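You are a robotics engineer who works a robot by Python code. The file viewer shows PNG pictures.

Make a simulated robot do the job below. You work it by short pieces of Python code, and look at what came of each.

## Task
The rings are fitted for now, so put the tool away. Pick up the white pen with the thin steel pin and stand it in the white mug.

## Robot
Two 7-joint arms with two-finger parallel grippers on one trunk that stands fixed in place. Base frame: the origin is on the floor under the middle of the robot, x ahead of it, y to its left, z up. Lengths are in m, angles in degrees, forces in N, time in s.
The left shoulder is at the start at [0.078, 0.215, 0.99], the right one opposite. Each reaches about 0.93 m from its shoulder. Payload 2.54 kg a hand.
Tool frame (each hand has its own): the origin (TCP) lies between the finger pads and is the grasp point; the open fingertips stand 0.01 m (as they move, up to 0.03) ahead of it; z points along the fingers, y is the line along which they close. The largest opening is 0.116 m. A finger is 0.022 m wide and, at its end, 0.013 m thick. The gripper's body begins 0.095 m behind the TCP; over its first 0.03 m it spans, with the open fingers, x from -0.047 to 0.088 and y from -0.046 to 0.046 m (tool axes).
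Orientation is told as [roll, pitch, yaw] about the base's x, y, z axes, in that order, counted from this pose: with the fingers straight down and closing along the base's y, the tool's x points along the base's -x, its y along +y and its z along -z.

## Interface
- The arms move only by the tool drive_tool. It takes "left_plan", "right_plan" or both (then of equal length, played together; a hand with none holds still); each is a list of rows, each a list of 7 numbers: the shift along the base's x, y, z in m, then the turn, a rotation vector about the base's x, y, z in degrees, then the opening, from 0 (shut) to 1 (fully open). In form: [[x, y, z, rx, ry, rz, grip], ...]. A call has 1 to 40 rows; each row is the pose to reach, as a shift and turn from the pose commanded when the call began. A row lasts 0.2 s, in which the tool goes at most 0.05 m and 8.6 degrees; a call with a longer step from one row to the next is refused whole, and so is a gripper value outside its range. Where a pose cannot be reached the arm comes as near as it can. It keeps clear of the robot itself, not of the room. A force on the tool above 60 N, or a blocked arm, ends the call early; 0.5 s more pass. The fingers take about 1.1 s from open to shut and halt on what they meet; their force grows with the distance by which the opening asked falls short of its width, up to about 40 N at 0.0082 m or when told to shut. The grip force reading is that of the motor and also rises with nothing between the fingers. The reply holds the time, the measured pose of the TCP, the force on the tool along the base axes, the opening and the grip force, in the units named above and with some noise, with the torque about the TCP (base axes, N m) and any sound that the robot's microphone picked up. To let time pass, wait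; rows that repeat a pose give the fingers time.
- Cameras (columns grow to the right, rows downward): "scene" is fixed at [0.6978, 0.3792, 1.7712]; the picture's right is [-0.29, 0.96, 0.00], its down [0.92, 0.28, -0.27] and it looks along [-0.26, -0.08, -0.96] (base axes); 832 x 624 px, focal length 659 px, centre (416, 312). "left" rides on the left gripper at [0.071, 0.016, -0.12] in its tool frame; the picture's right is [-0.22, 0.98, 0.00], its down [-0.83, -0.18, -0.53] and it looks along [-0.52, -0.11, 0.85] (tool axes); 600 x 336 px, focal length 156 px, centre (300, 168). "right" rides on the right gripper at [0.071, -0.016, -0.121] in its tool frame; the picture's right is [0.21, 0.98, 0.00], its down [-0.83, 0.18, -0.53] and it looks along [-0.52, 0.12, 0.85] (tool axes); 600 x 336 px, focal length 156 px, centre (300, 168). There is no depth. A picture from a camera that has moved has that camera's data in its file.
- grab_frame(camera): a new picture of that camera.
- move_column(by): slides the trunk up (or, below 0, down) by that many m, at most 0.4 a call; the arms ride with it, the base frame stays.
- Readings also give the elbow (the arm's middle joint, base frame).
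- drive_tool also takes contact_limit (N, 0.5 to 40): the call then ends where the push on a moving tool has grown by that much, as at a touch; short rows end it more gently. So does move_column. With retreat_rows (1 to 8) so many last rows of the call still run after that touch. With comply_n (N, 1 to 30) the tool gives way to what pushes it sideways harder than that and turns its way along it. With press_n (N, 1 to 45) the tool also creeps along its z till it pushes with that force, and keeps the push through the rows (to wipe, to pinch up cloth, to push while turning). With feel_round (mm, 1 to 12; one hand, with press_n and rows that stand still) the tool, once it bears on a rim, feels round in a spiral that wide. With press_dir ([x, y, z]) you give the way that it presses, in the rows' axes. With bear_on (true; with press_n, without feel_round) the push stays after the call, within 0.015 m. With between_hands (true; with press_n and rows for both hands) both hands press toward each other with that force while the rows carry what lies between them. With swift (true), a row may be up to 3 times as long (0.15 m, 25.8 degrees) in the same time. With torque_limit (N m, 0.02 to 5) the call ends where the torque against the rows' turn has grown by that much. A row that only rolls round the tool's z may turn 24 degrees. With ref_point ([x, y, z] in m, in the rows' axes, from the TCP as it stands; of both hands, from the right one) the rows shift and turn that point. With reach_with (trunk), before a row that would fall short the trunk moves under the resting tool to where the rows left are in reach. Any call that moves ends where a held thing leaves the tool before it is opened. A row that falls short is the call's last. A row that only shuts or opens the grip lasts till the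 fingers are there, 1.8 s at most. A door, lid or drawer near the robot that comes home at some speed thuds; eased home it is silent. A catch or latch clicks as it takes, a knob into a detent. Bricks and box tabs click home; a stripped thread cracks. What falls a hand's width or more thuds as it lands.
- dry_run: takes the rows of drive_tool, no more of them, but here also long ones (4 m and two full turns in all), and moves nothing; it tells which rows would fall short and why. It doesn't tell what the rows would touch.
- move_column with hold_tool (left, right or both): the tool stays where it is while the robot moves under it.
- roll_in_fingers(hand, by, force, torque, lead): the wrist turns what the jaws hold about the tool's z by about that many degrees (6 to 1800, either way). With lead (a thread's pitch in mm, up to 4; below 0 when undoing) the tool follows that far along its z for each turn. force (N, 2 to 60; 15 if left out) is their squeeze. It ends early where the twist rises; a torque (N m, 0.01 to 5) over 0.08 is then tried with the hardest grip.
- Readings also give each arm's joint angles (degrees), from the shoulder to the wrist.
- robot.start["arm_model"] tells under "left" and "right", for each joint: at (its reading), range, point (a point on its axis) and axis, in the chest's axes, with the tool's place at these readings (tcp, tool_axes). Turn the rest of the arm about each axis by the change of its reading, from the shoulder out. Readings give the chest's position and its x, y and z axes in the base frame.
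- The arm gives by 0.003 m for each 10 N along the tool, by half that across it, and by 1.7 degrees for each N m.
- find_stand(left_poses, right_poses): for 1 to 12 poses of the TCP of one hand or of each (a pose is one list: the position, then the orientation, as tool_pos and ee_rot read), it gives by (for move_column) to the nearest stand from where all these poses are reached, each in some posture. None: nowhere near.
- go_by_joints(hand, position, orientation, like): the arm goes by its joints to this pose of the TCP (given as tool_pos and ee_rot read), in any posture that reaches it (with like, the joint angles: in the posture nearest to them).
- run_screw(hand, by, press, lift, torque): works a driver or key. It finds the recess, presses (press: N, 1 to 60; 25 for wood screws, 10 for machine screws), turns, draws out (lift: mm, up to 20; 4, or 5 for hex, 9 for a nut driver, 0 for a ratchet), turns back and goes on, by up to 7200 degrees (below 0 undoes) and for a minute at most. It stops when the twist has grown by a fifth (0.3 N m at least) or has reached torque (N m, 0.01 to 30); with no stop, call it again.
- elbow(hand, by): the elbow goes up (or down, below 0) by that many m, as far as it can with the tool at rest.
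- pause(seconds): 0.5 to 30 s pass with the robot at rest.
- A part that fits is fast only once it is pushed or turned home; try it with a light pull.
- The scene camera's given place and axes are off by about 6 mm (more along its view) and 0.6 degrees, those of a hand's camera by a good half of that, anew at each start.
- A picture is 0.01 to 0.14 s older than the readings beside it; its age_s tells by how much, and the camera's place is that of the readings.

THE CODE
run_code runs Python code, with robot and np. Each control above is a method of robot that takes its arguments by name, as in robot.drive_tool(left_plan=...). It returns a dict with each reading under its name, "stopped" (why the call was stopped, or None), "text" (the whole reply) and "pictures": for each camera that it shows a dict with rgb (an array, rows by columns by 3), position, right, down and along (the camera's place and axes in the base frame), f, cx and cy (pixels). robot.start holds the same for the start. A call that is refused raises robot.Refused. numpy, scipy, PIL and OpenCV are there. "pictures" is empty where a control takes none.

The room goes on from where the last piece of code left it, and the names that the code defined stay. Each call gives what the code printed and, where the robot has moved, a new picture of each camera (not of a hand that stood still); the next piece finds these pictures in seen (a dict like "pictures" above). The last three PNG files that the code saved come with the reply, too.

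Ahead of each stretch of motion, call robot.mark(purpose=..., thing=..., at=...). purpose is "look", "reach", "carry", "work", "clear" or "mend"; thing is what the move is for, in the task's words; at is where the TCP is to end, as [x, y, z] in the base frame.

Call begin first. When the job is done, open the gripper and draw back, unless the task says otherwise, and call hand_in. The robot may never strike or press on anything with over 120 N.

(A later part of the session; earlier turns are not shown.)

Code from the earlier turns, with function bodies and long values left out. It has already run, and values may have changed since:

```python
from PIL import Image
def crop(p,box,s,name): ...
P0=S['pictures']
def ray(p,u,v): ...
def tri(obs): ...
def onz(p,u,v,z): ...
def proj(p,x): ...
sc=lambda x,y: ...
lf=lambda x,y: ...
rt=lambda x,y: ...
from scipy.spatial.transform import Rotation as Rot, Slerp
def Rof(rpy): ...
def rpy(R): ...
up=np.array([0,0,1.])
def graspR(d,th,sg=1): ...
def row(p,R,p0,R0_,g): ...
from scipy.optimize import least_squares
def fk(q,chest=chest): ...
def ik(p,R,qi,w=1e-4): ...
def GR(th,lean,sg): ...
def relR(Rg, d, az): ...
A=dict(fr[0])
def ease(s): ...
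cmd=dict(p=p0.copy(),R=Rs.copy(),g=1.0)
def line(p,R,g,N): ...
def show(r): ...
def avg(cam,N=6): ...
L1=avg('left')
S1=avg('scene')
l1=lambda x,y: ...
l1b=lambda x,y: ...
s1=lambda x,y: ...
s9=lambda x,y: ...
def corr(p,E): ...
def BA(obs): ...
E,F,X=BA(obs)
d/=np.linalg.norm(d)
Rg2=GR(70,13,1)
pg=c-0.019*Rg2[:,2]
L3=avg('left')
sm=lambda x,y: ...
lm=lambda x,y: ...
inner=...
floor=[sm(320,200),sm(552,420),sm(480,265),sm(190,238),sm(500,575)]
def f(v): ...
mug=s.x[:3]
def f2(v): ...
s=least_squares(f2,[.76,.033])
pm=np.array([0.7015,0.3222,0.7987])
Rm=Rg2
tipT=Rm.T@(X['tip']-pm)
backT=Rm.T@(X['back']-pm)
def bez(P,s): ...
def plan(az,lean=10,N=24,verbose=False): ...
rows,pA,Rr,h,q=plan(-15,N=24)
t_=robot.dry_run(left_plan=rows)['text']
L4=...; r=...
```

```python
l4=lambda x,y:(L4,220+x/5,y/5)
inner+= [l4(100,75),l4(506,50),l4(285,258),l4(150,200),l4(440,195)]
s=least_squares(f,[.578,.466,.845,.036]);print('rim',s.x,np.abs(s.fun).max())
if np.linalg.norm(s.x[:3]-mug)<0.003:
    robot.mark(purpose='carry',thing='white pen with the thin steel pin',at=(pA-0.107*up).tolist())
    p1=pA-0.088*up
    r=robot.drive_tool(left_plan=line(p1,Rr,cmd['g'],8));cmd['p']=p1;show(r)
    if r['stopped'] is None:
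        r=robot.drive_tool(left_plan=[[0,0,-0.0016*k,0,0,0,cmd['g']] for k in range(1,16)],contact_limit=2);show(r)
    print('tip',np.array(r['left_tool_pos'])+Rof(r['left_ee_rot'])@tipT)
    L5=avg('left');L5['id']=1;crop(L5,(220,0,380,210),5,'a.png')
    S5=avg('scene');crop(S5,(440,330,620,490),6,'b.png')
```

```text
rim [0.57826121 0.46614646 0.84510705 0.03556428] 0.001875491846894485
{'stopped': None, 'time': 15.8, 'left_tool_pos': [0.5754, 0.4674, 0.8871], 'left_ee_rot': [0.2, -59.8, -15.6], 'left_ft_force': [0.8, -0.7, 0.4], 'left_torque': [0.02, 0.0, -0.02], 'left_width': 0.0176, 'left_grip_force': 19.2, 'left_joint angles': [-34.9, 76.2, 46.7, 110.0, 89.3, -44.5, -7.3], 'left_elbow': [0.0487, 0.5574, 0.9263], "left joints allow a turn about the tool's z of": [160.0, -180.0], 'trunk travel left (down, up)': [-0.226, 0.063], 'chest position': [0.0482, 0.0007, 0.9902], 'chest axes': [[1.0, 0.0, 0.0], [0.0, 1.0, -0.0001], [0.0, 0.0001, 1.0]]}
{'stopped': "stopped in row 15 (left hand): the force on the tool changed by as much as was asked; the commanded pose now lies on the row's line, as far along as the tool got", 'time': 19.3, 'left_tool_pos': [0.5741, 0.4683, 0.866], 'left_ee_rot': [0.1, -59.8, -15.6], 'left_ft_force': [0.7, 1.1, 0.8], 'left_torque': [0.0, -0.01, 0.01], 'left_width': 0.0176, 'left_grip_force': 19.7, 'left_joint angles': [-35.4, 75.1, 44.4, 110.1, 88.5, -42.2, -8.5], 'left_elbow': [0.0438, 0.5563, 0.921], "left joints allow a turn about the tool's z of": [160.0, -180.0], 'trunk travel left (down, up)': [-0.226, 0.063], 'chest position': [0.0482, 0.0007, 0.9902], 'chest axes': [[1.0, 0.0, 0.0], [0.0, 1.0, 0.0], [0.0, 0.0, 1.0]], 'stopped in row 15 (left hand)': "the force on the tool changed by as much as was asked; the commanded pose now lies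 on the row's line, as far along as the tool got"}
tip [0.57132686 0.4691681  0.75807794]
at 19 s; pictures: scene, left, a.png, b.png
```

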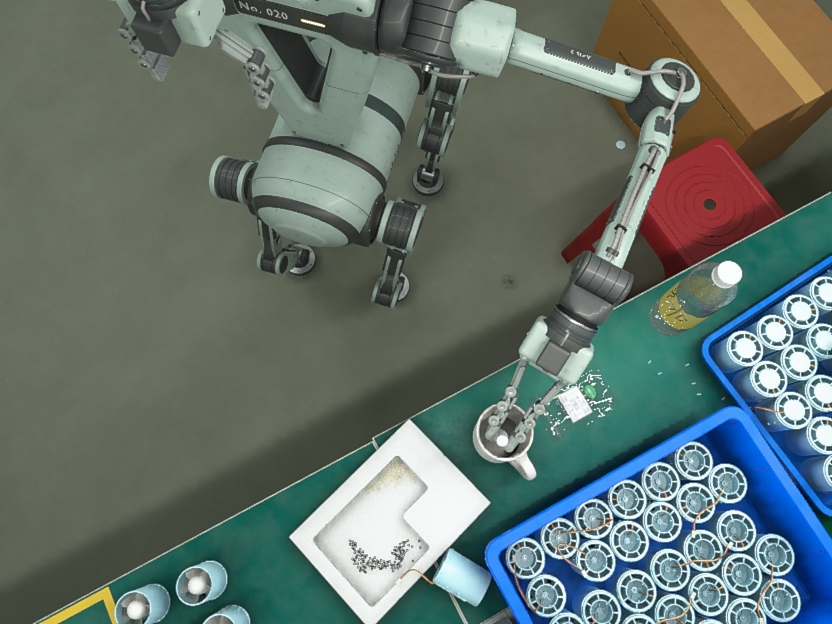

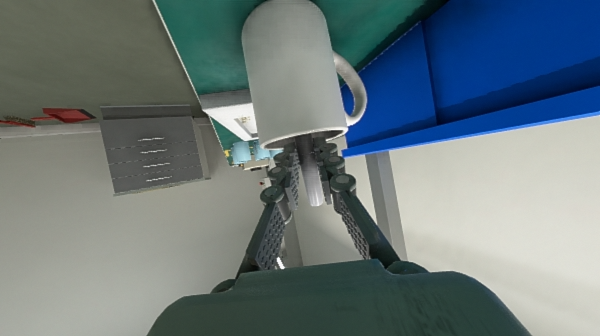

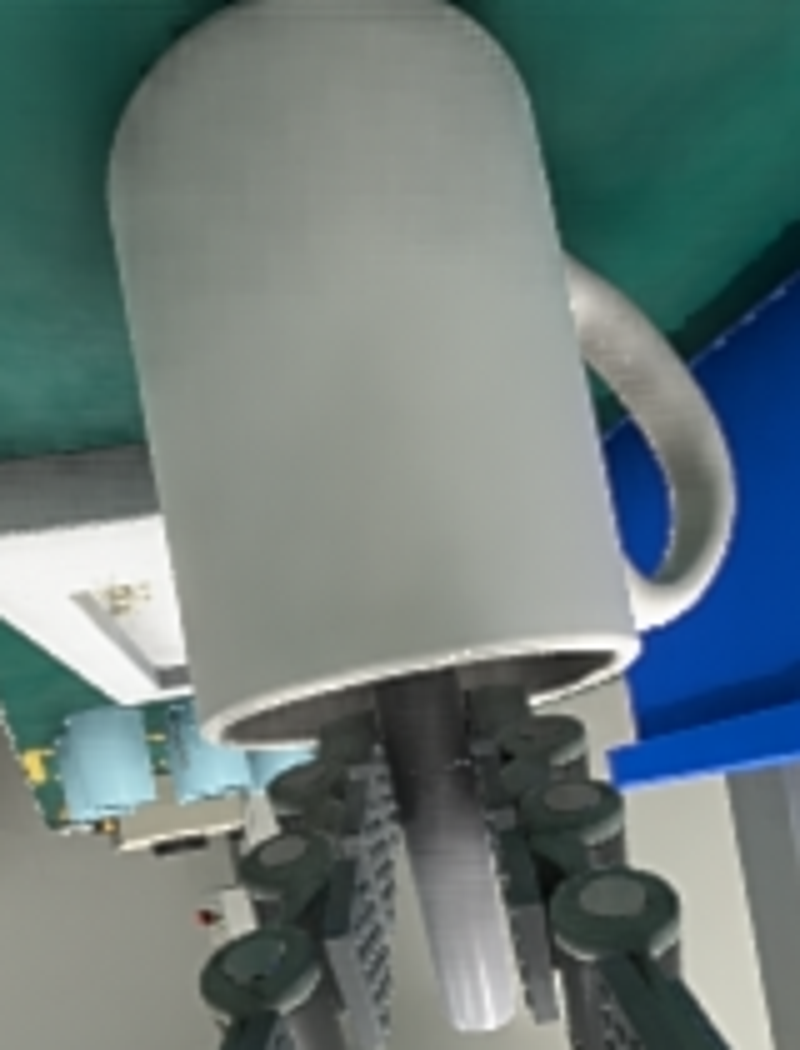

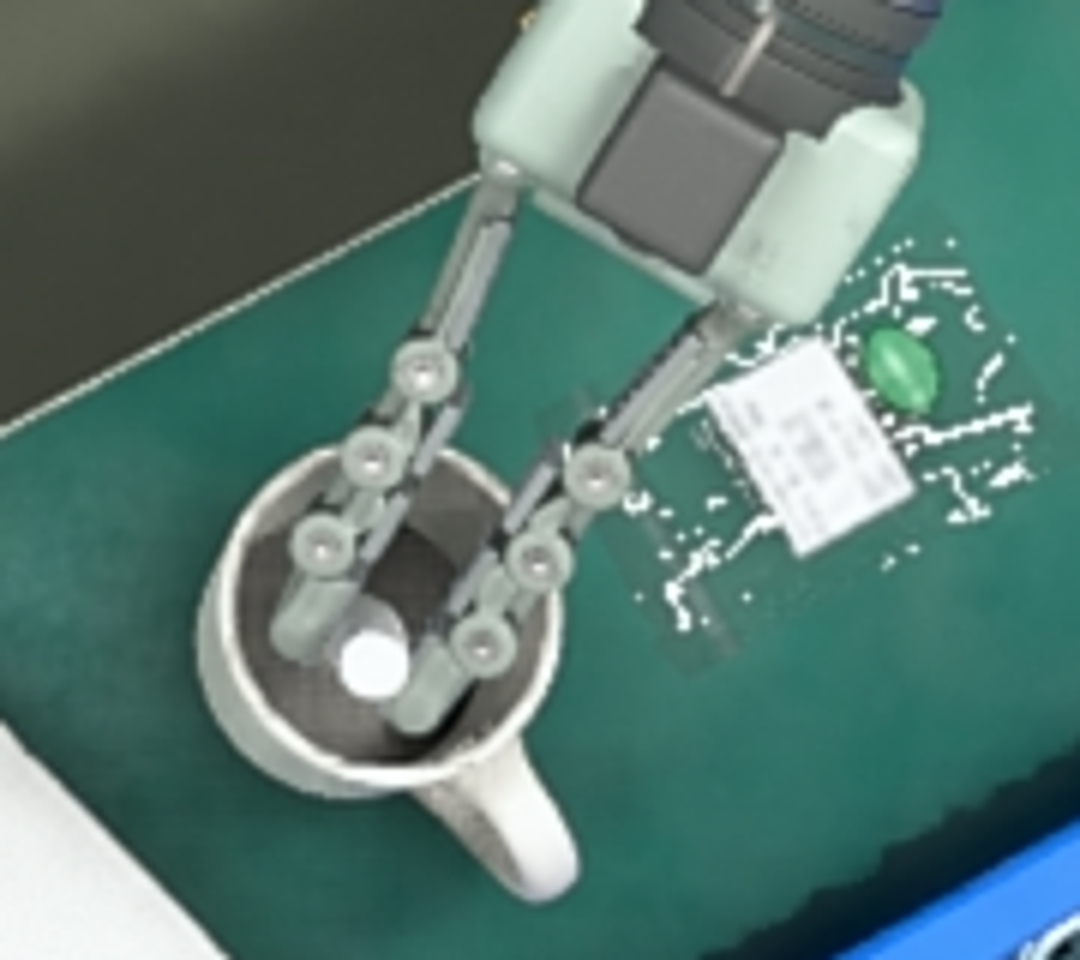

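```python
cmd['p']=np.array([pA[0],pA[1],0.866])
pC=cmd['p']-0.09*Rr[:,2]+0.07*up
robot.mark(purpose='clear',thing='white pen with the thin steel pin',at=pC.tolist())
r=robot.drive_tool(left_plan=[[0,0,0,0,0,0,0.24]]);cmd['g']=0.24;show(r)
L6=avg('left',3);L6['id']=1;crop(L6,(220,0,380,210),5,'a.png')
S6=avg('scene',3);crop(S6,(440,330,620,490),6,'b.png')
print(robot.dry_run(left_plan=line(pC,Rr,1,10))['text'])
```

```text
{'stopped': None, 'time': 20.1, 'left_tool_pos': [0.5741, 0.4683, 0.8659], 'left_ee_rot': [0.1, -59.8, -15.6], 'left_ft_force': [0.0, 0.2, 0.0], 'left_mean force': [0.02, 0.12, 0.28], 'left_torque': [-0.03, -0.01, 0.01], 'left_width': 0.028, 'left_grip_force': 0.2, 'left_joint angles': [-35.4, 75.1, 44.4, 110.1, 88.5, -42.2, -8.4], 'left_elbow': [0.0438, 0.5563, 0.921], "left joints allow a turn about the tool's z of": [160.0, -180.0], 'trunk travel left (down, up)': [-0.226, 0.063], 'chest position': [0.0482, 0.0007, 0.9902], 'chest axes': [[1.0, 0.0, 0.0], [0.0, 1.0, 0.0], [0.0, 0.0, 1.0]]}
every row is in reach
at 20 s; pictures: scene, left, a.png, b.png
```

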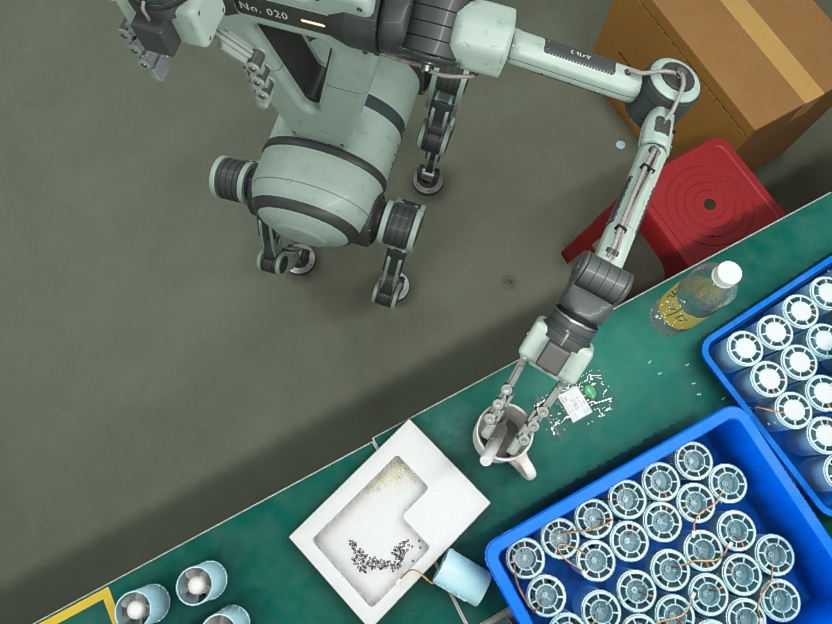

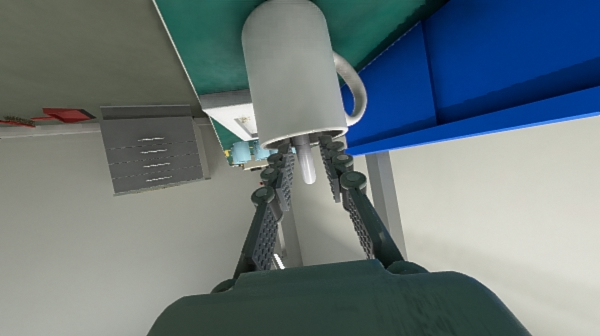

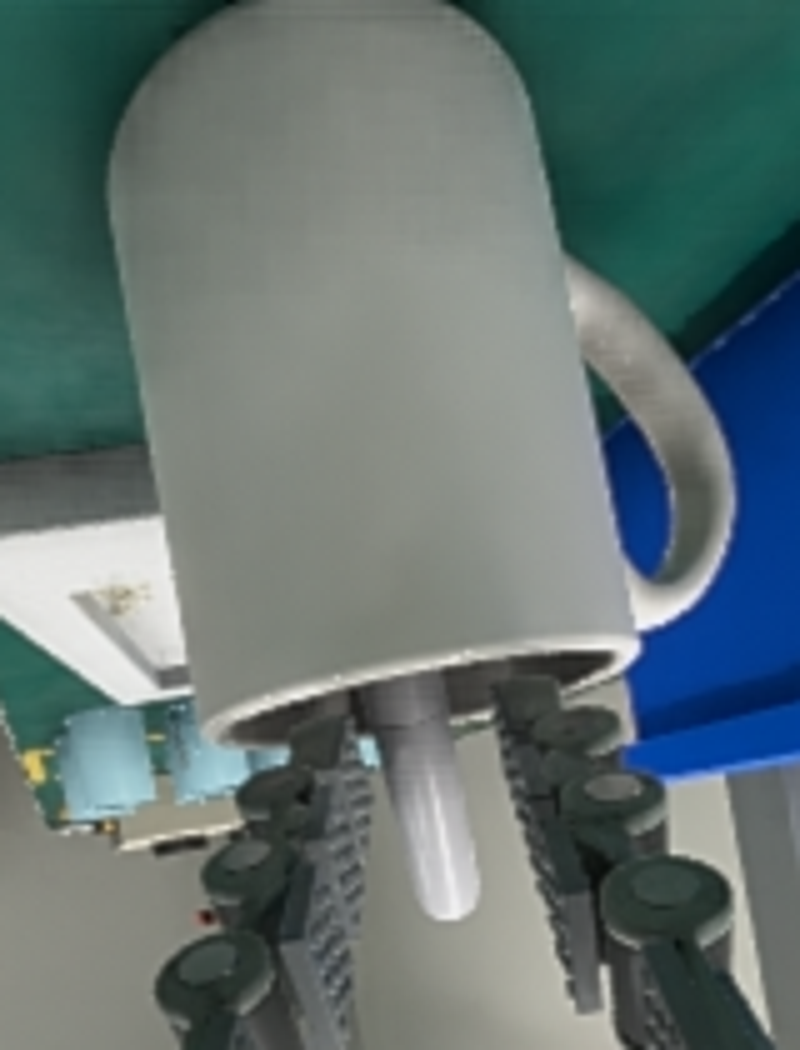

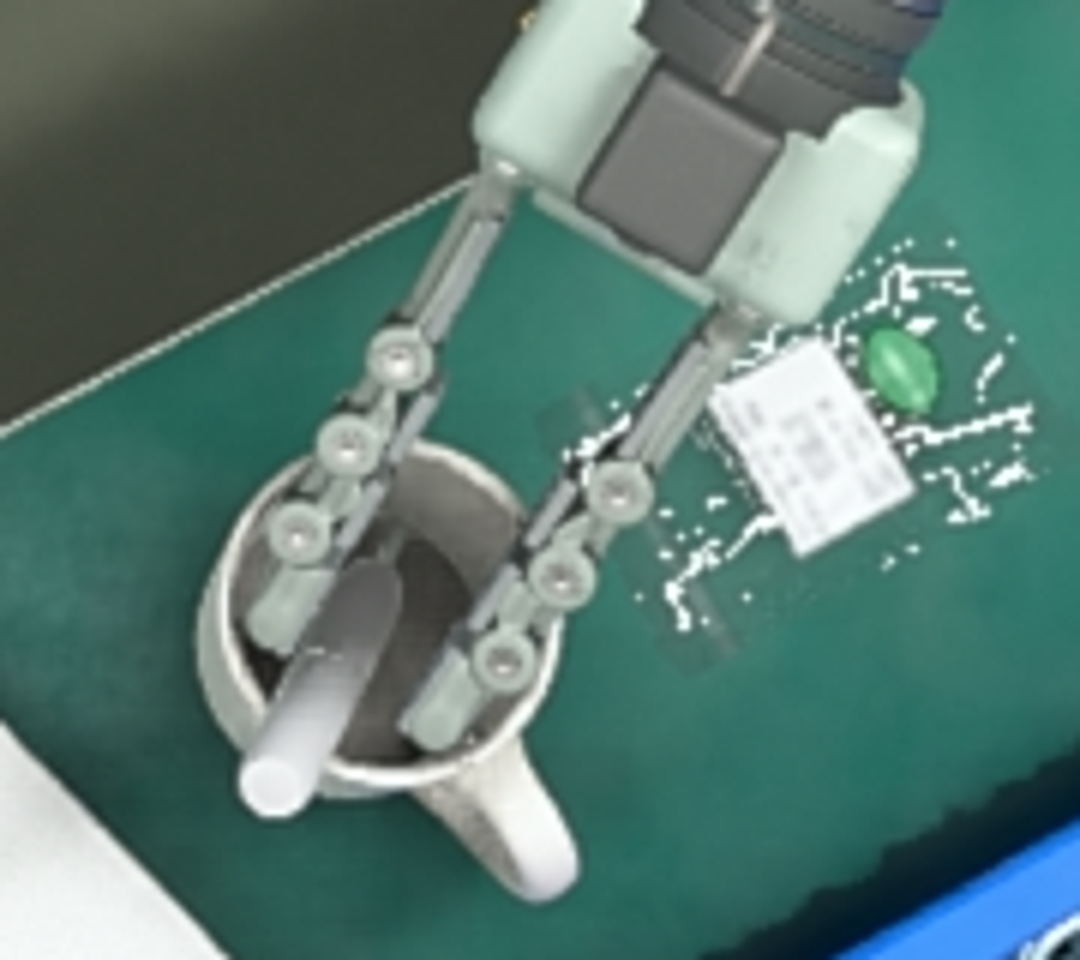

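```python
rows=line(pC,Rr,1,10)
for k,w in enumerate(rows): w[6]=float(0.24+0.76*np.clip((k-3)/5,0,1))
robot.mark(purpose='clear',thing='white pen with the thin steel pin',at=pC.tolist())
r=robot.drive_tool(left_plan=rows);show(r)
L7=avg('left',3);L7['id']=1;crop(L7,(220,0,360,130),6,'a.png')
S7=avg('scene',4);crop(S7,(440,370,580,500),7,'b.png')
Image.fromarray(np.clip(np.abs(S7['rgb'].astype(int)-A['rgb'])*3,0,255).astype(np.uint8)).save('c.png')
```

```text
{'stopped': None, 'time': 22.6, 'left_tool_pos': [0.4975, 0.4864, 0.981], 'left_ee_rot': [0.6, -60.1, -15.7], 'left_ft_force': [-0.7, -0.2, 0.0], 'left_torque': [-0.02, 0.0, 0.05], 'left_width': 0.1159, 'left_grip_force': 0.0, 'left_joint angles': [-30.9, 69.1, 66.3, 114.2, 93.6, -67.7, -7.8], 'left_elbow': [0.0288, 0.5508, 0.8919], "left joints allow a turn about the tool's z of": [160.0, -180.0], 'trunk travel left (down, up)': [-0.226, 0.063], 'chest position': [0.0482, 0.0007, 0.9901], 'chest axes': [[1.0, 0.0, 0.0], [0.0, 1.0, 0.0], [0.0, 0.0, 1.0]]}
at 23 s; pictures: scene, left, a.png, b.png, c.png
```

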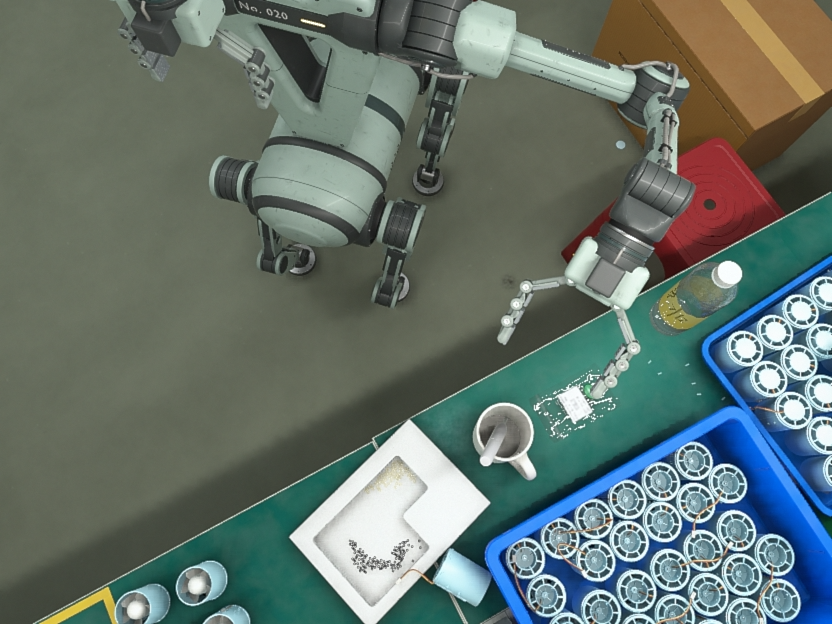

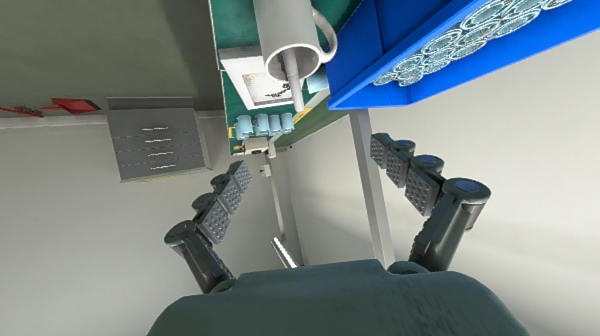

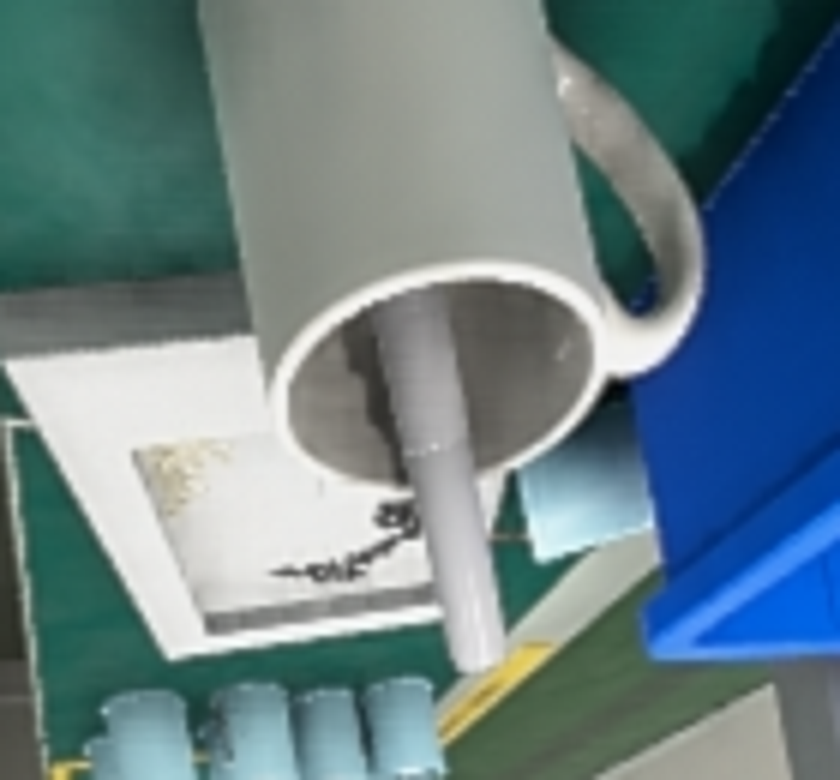

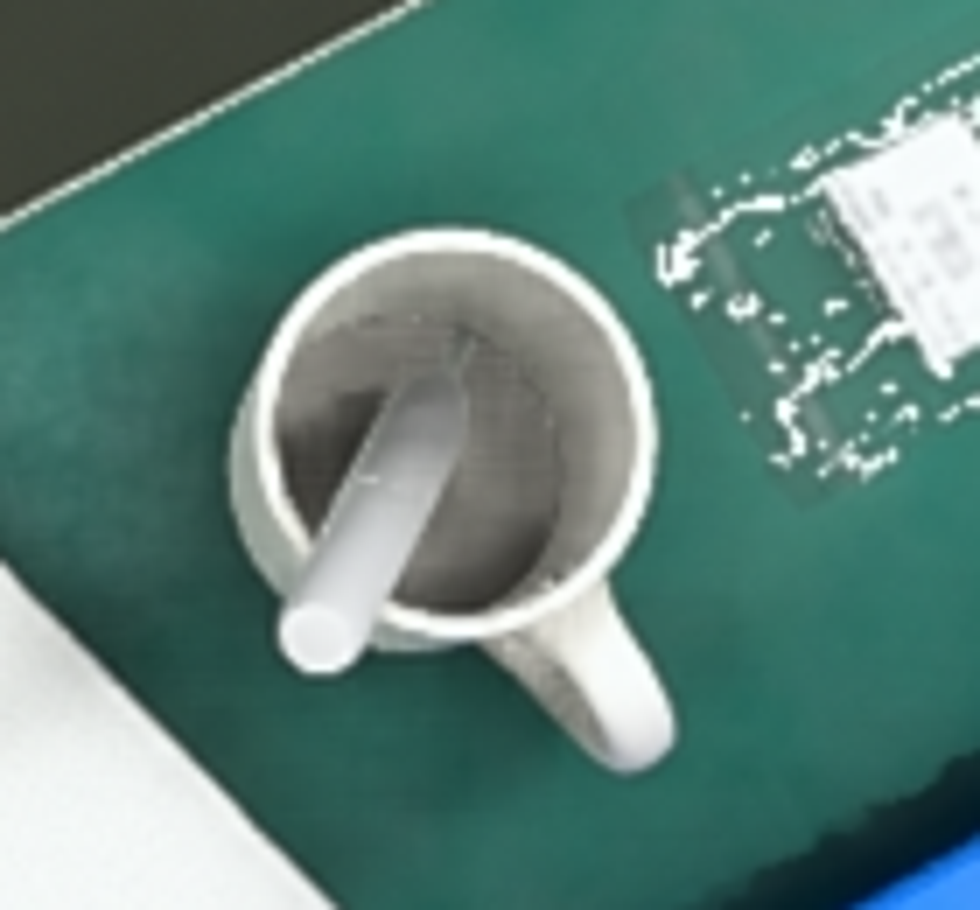

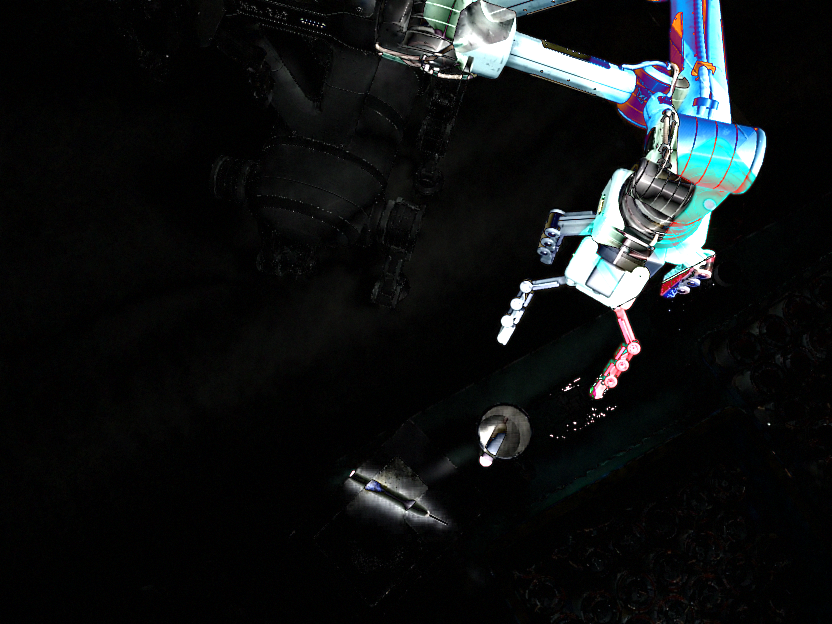

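Request:
hand_in()

```text
Handed in.
```

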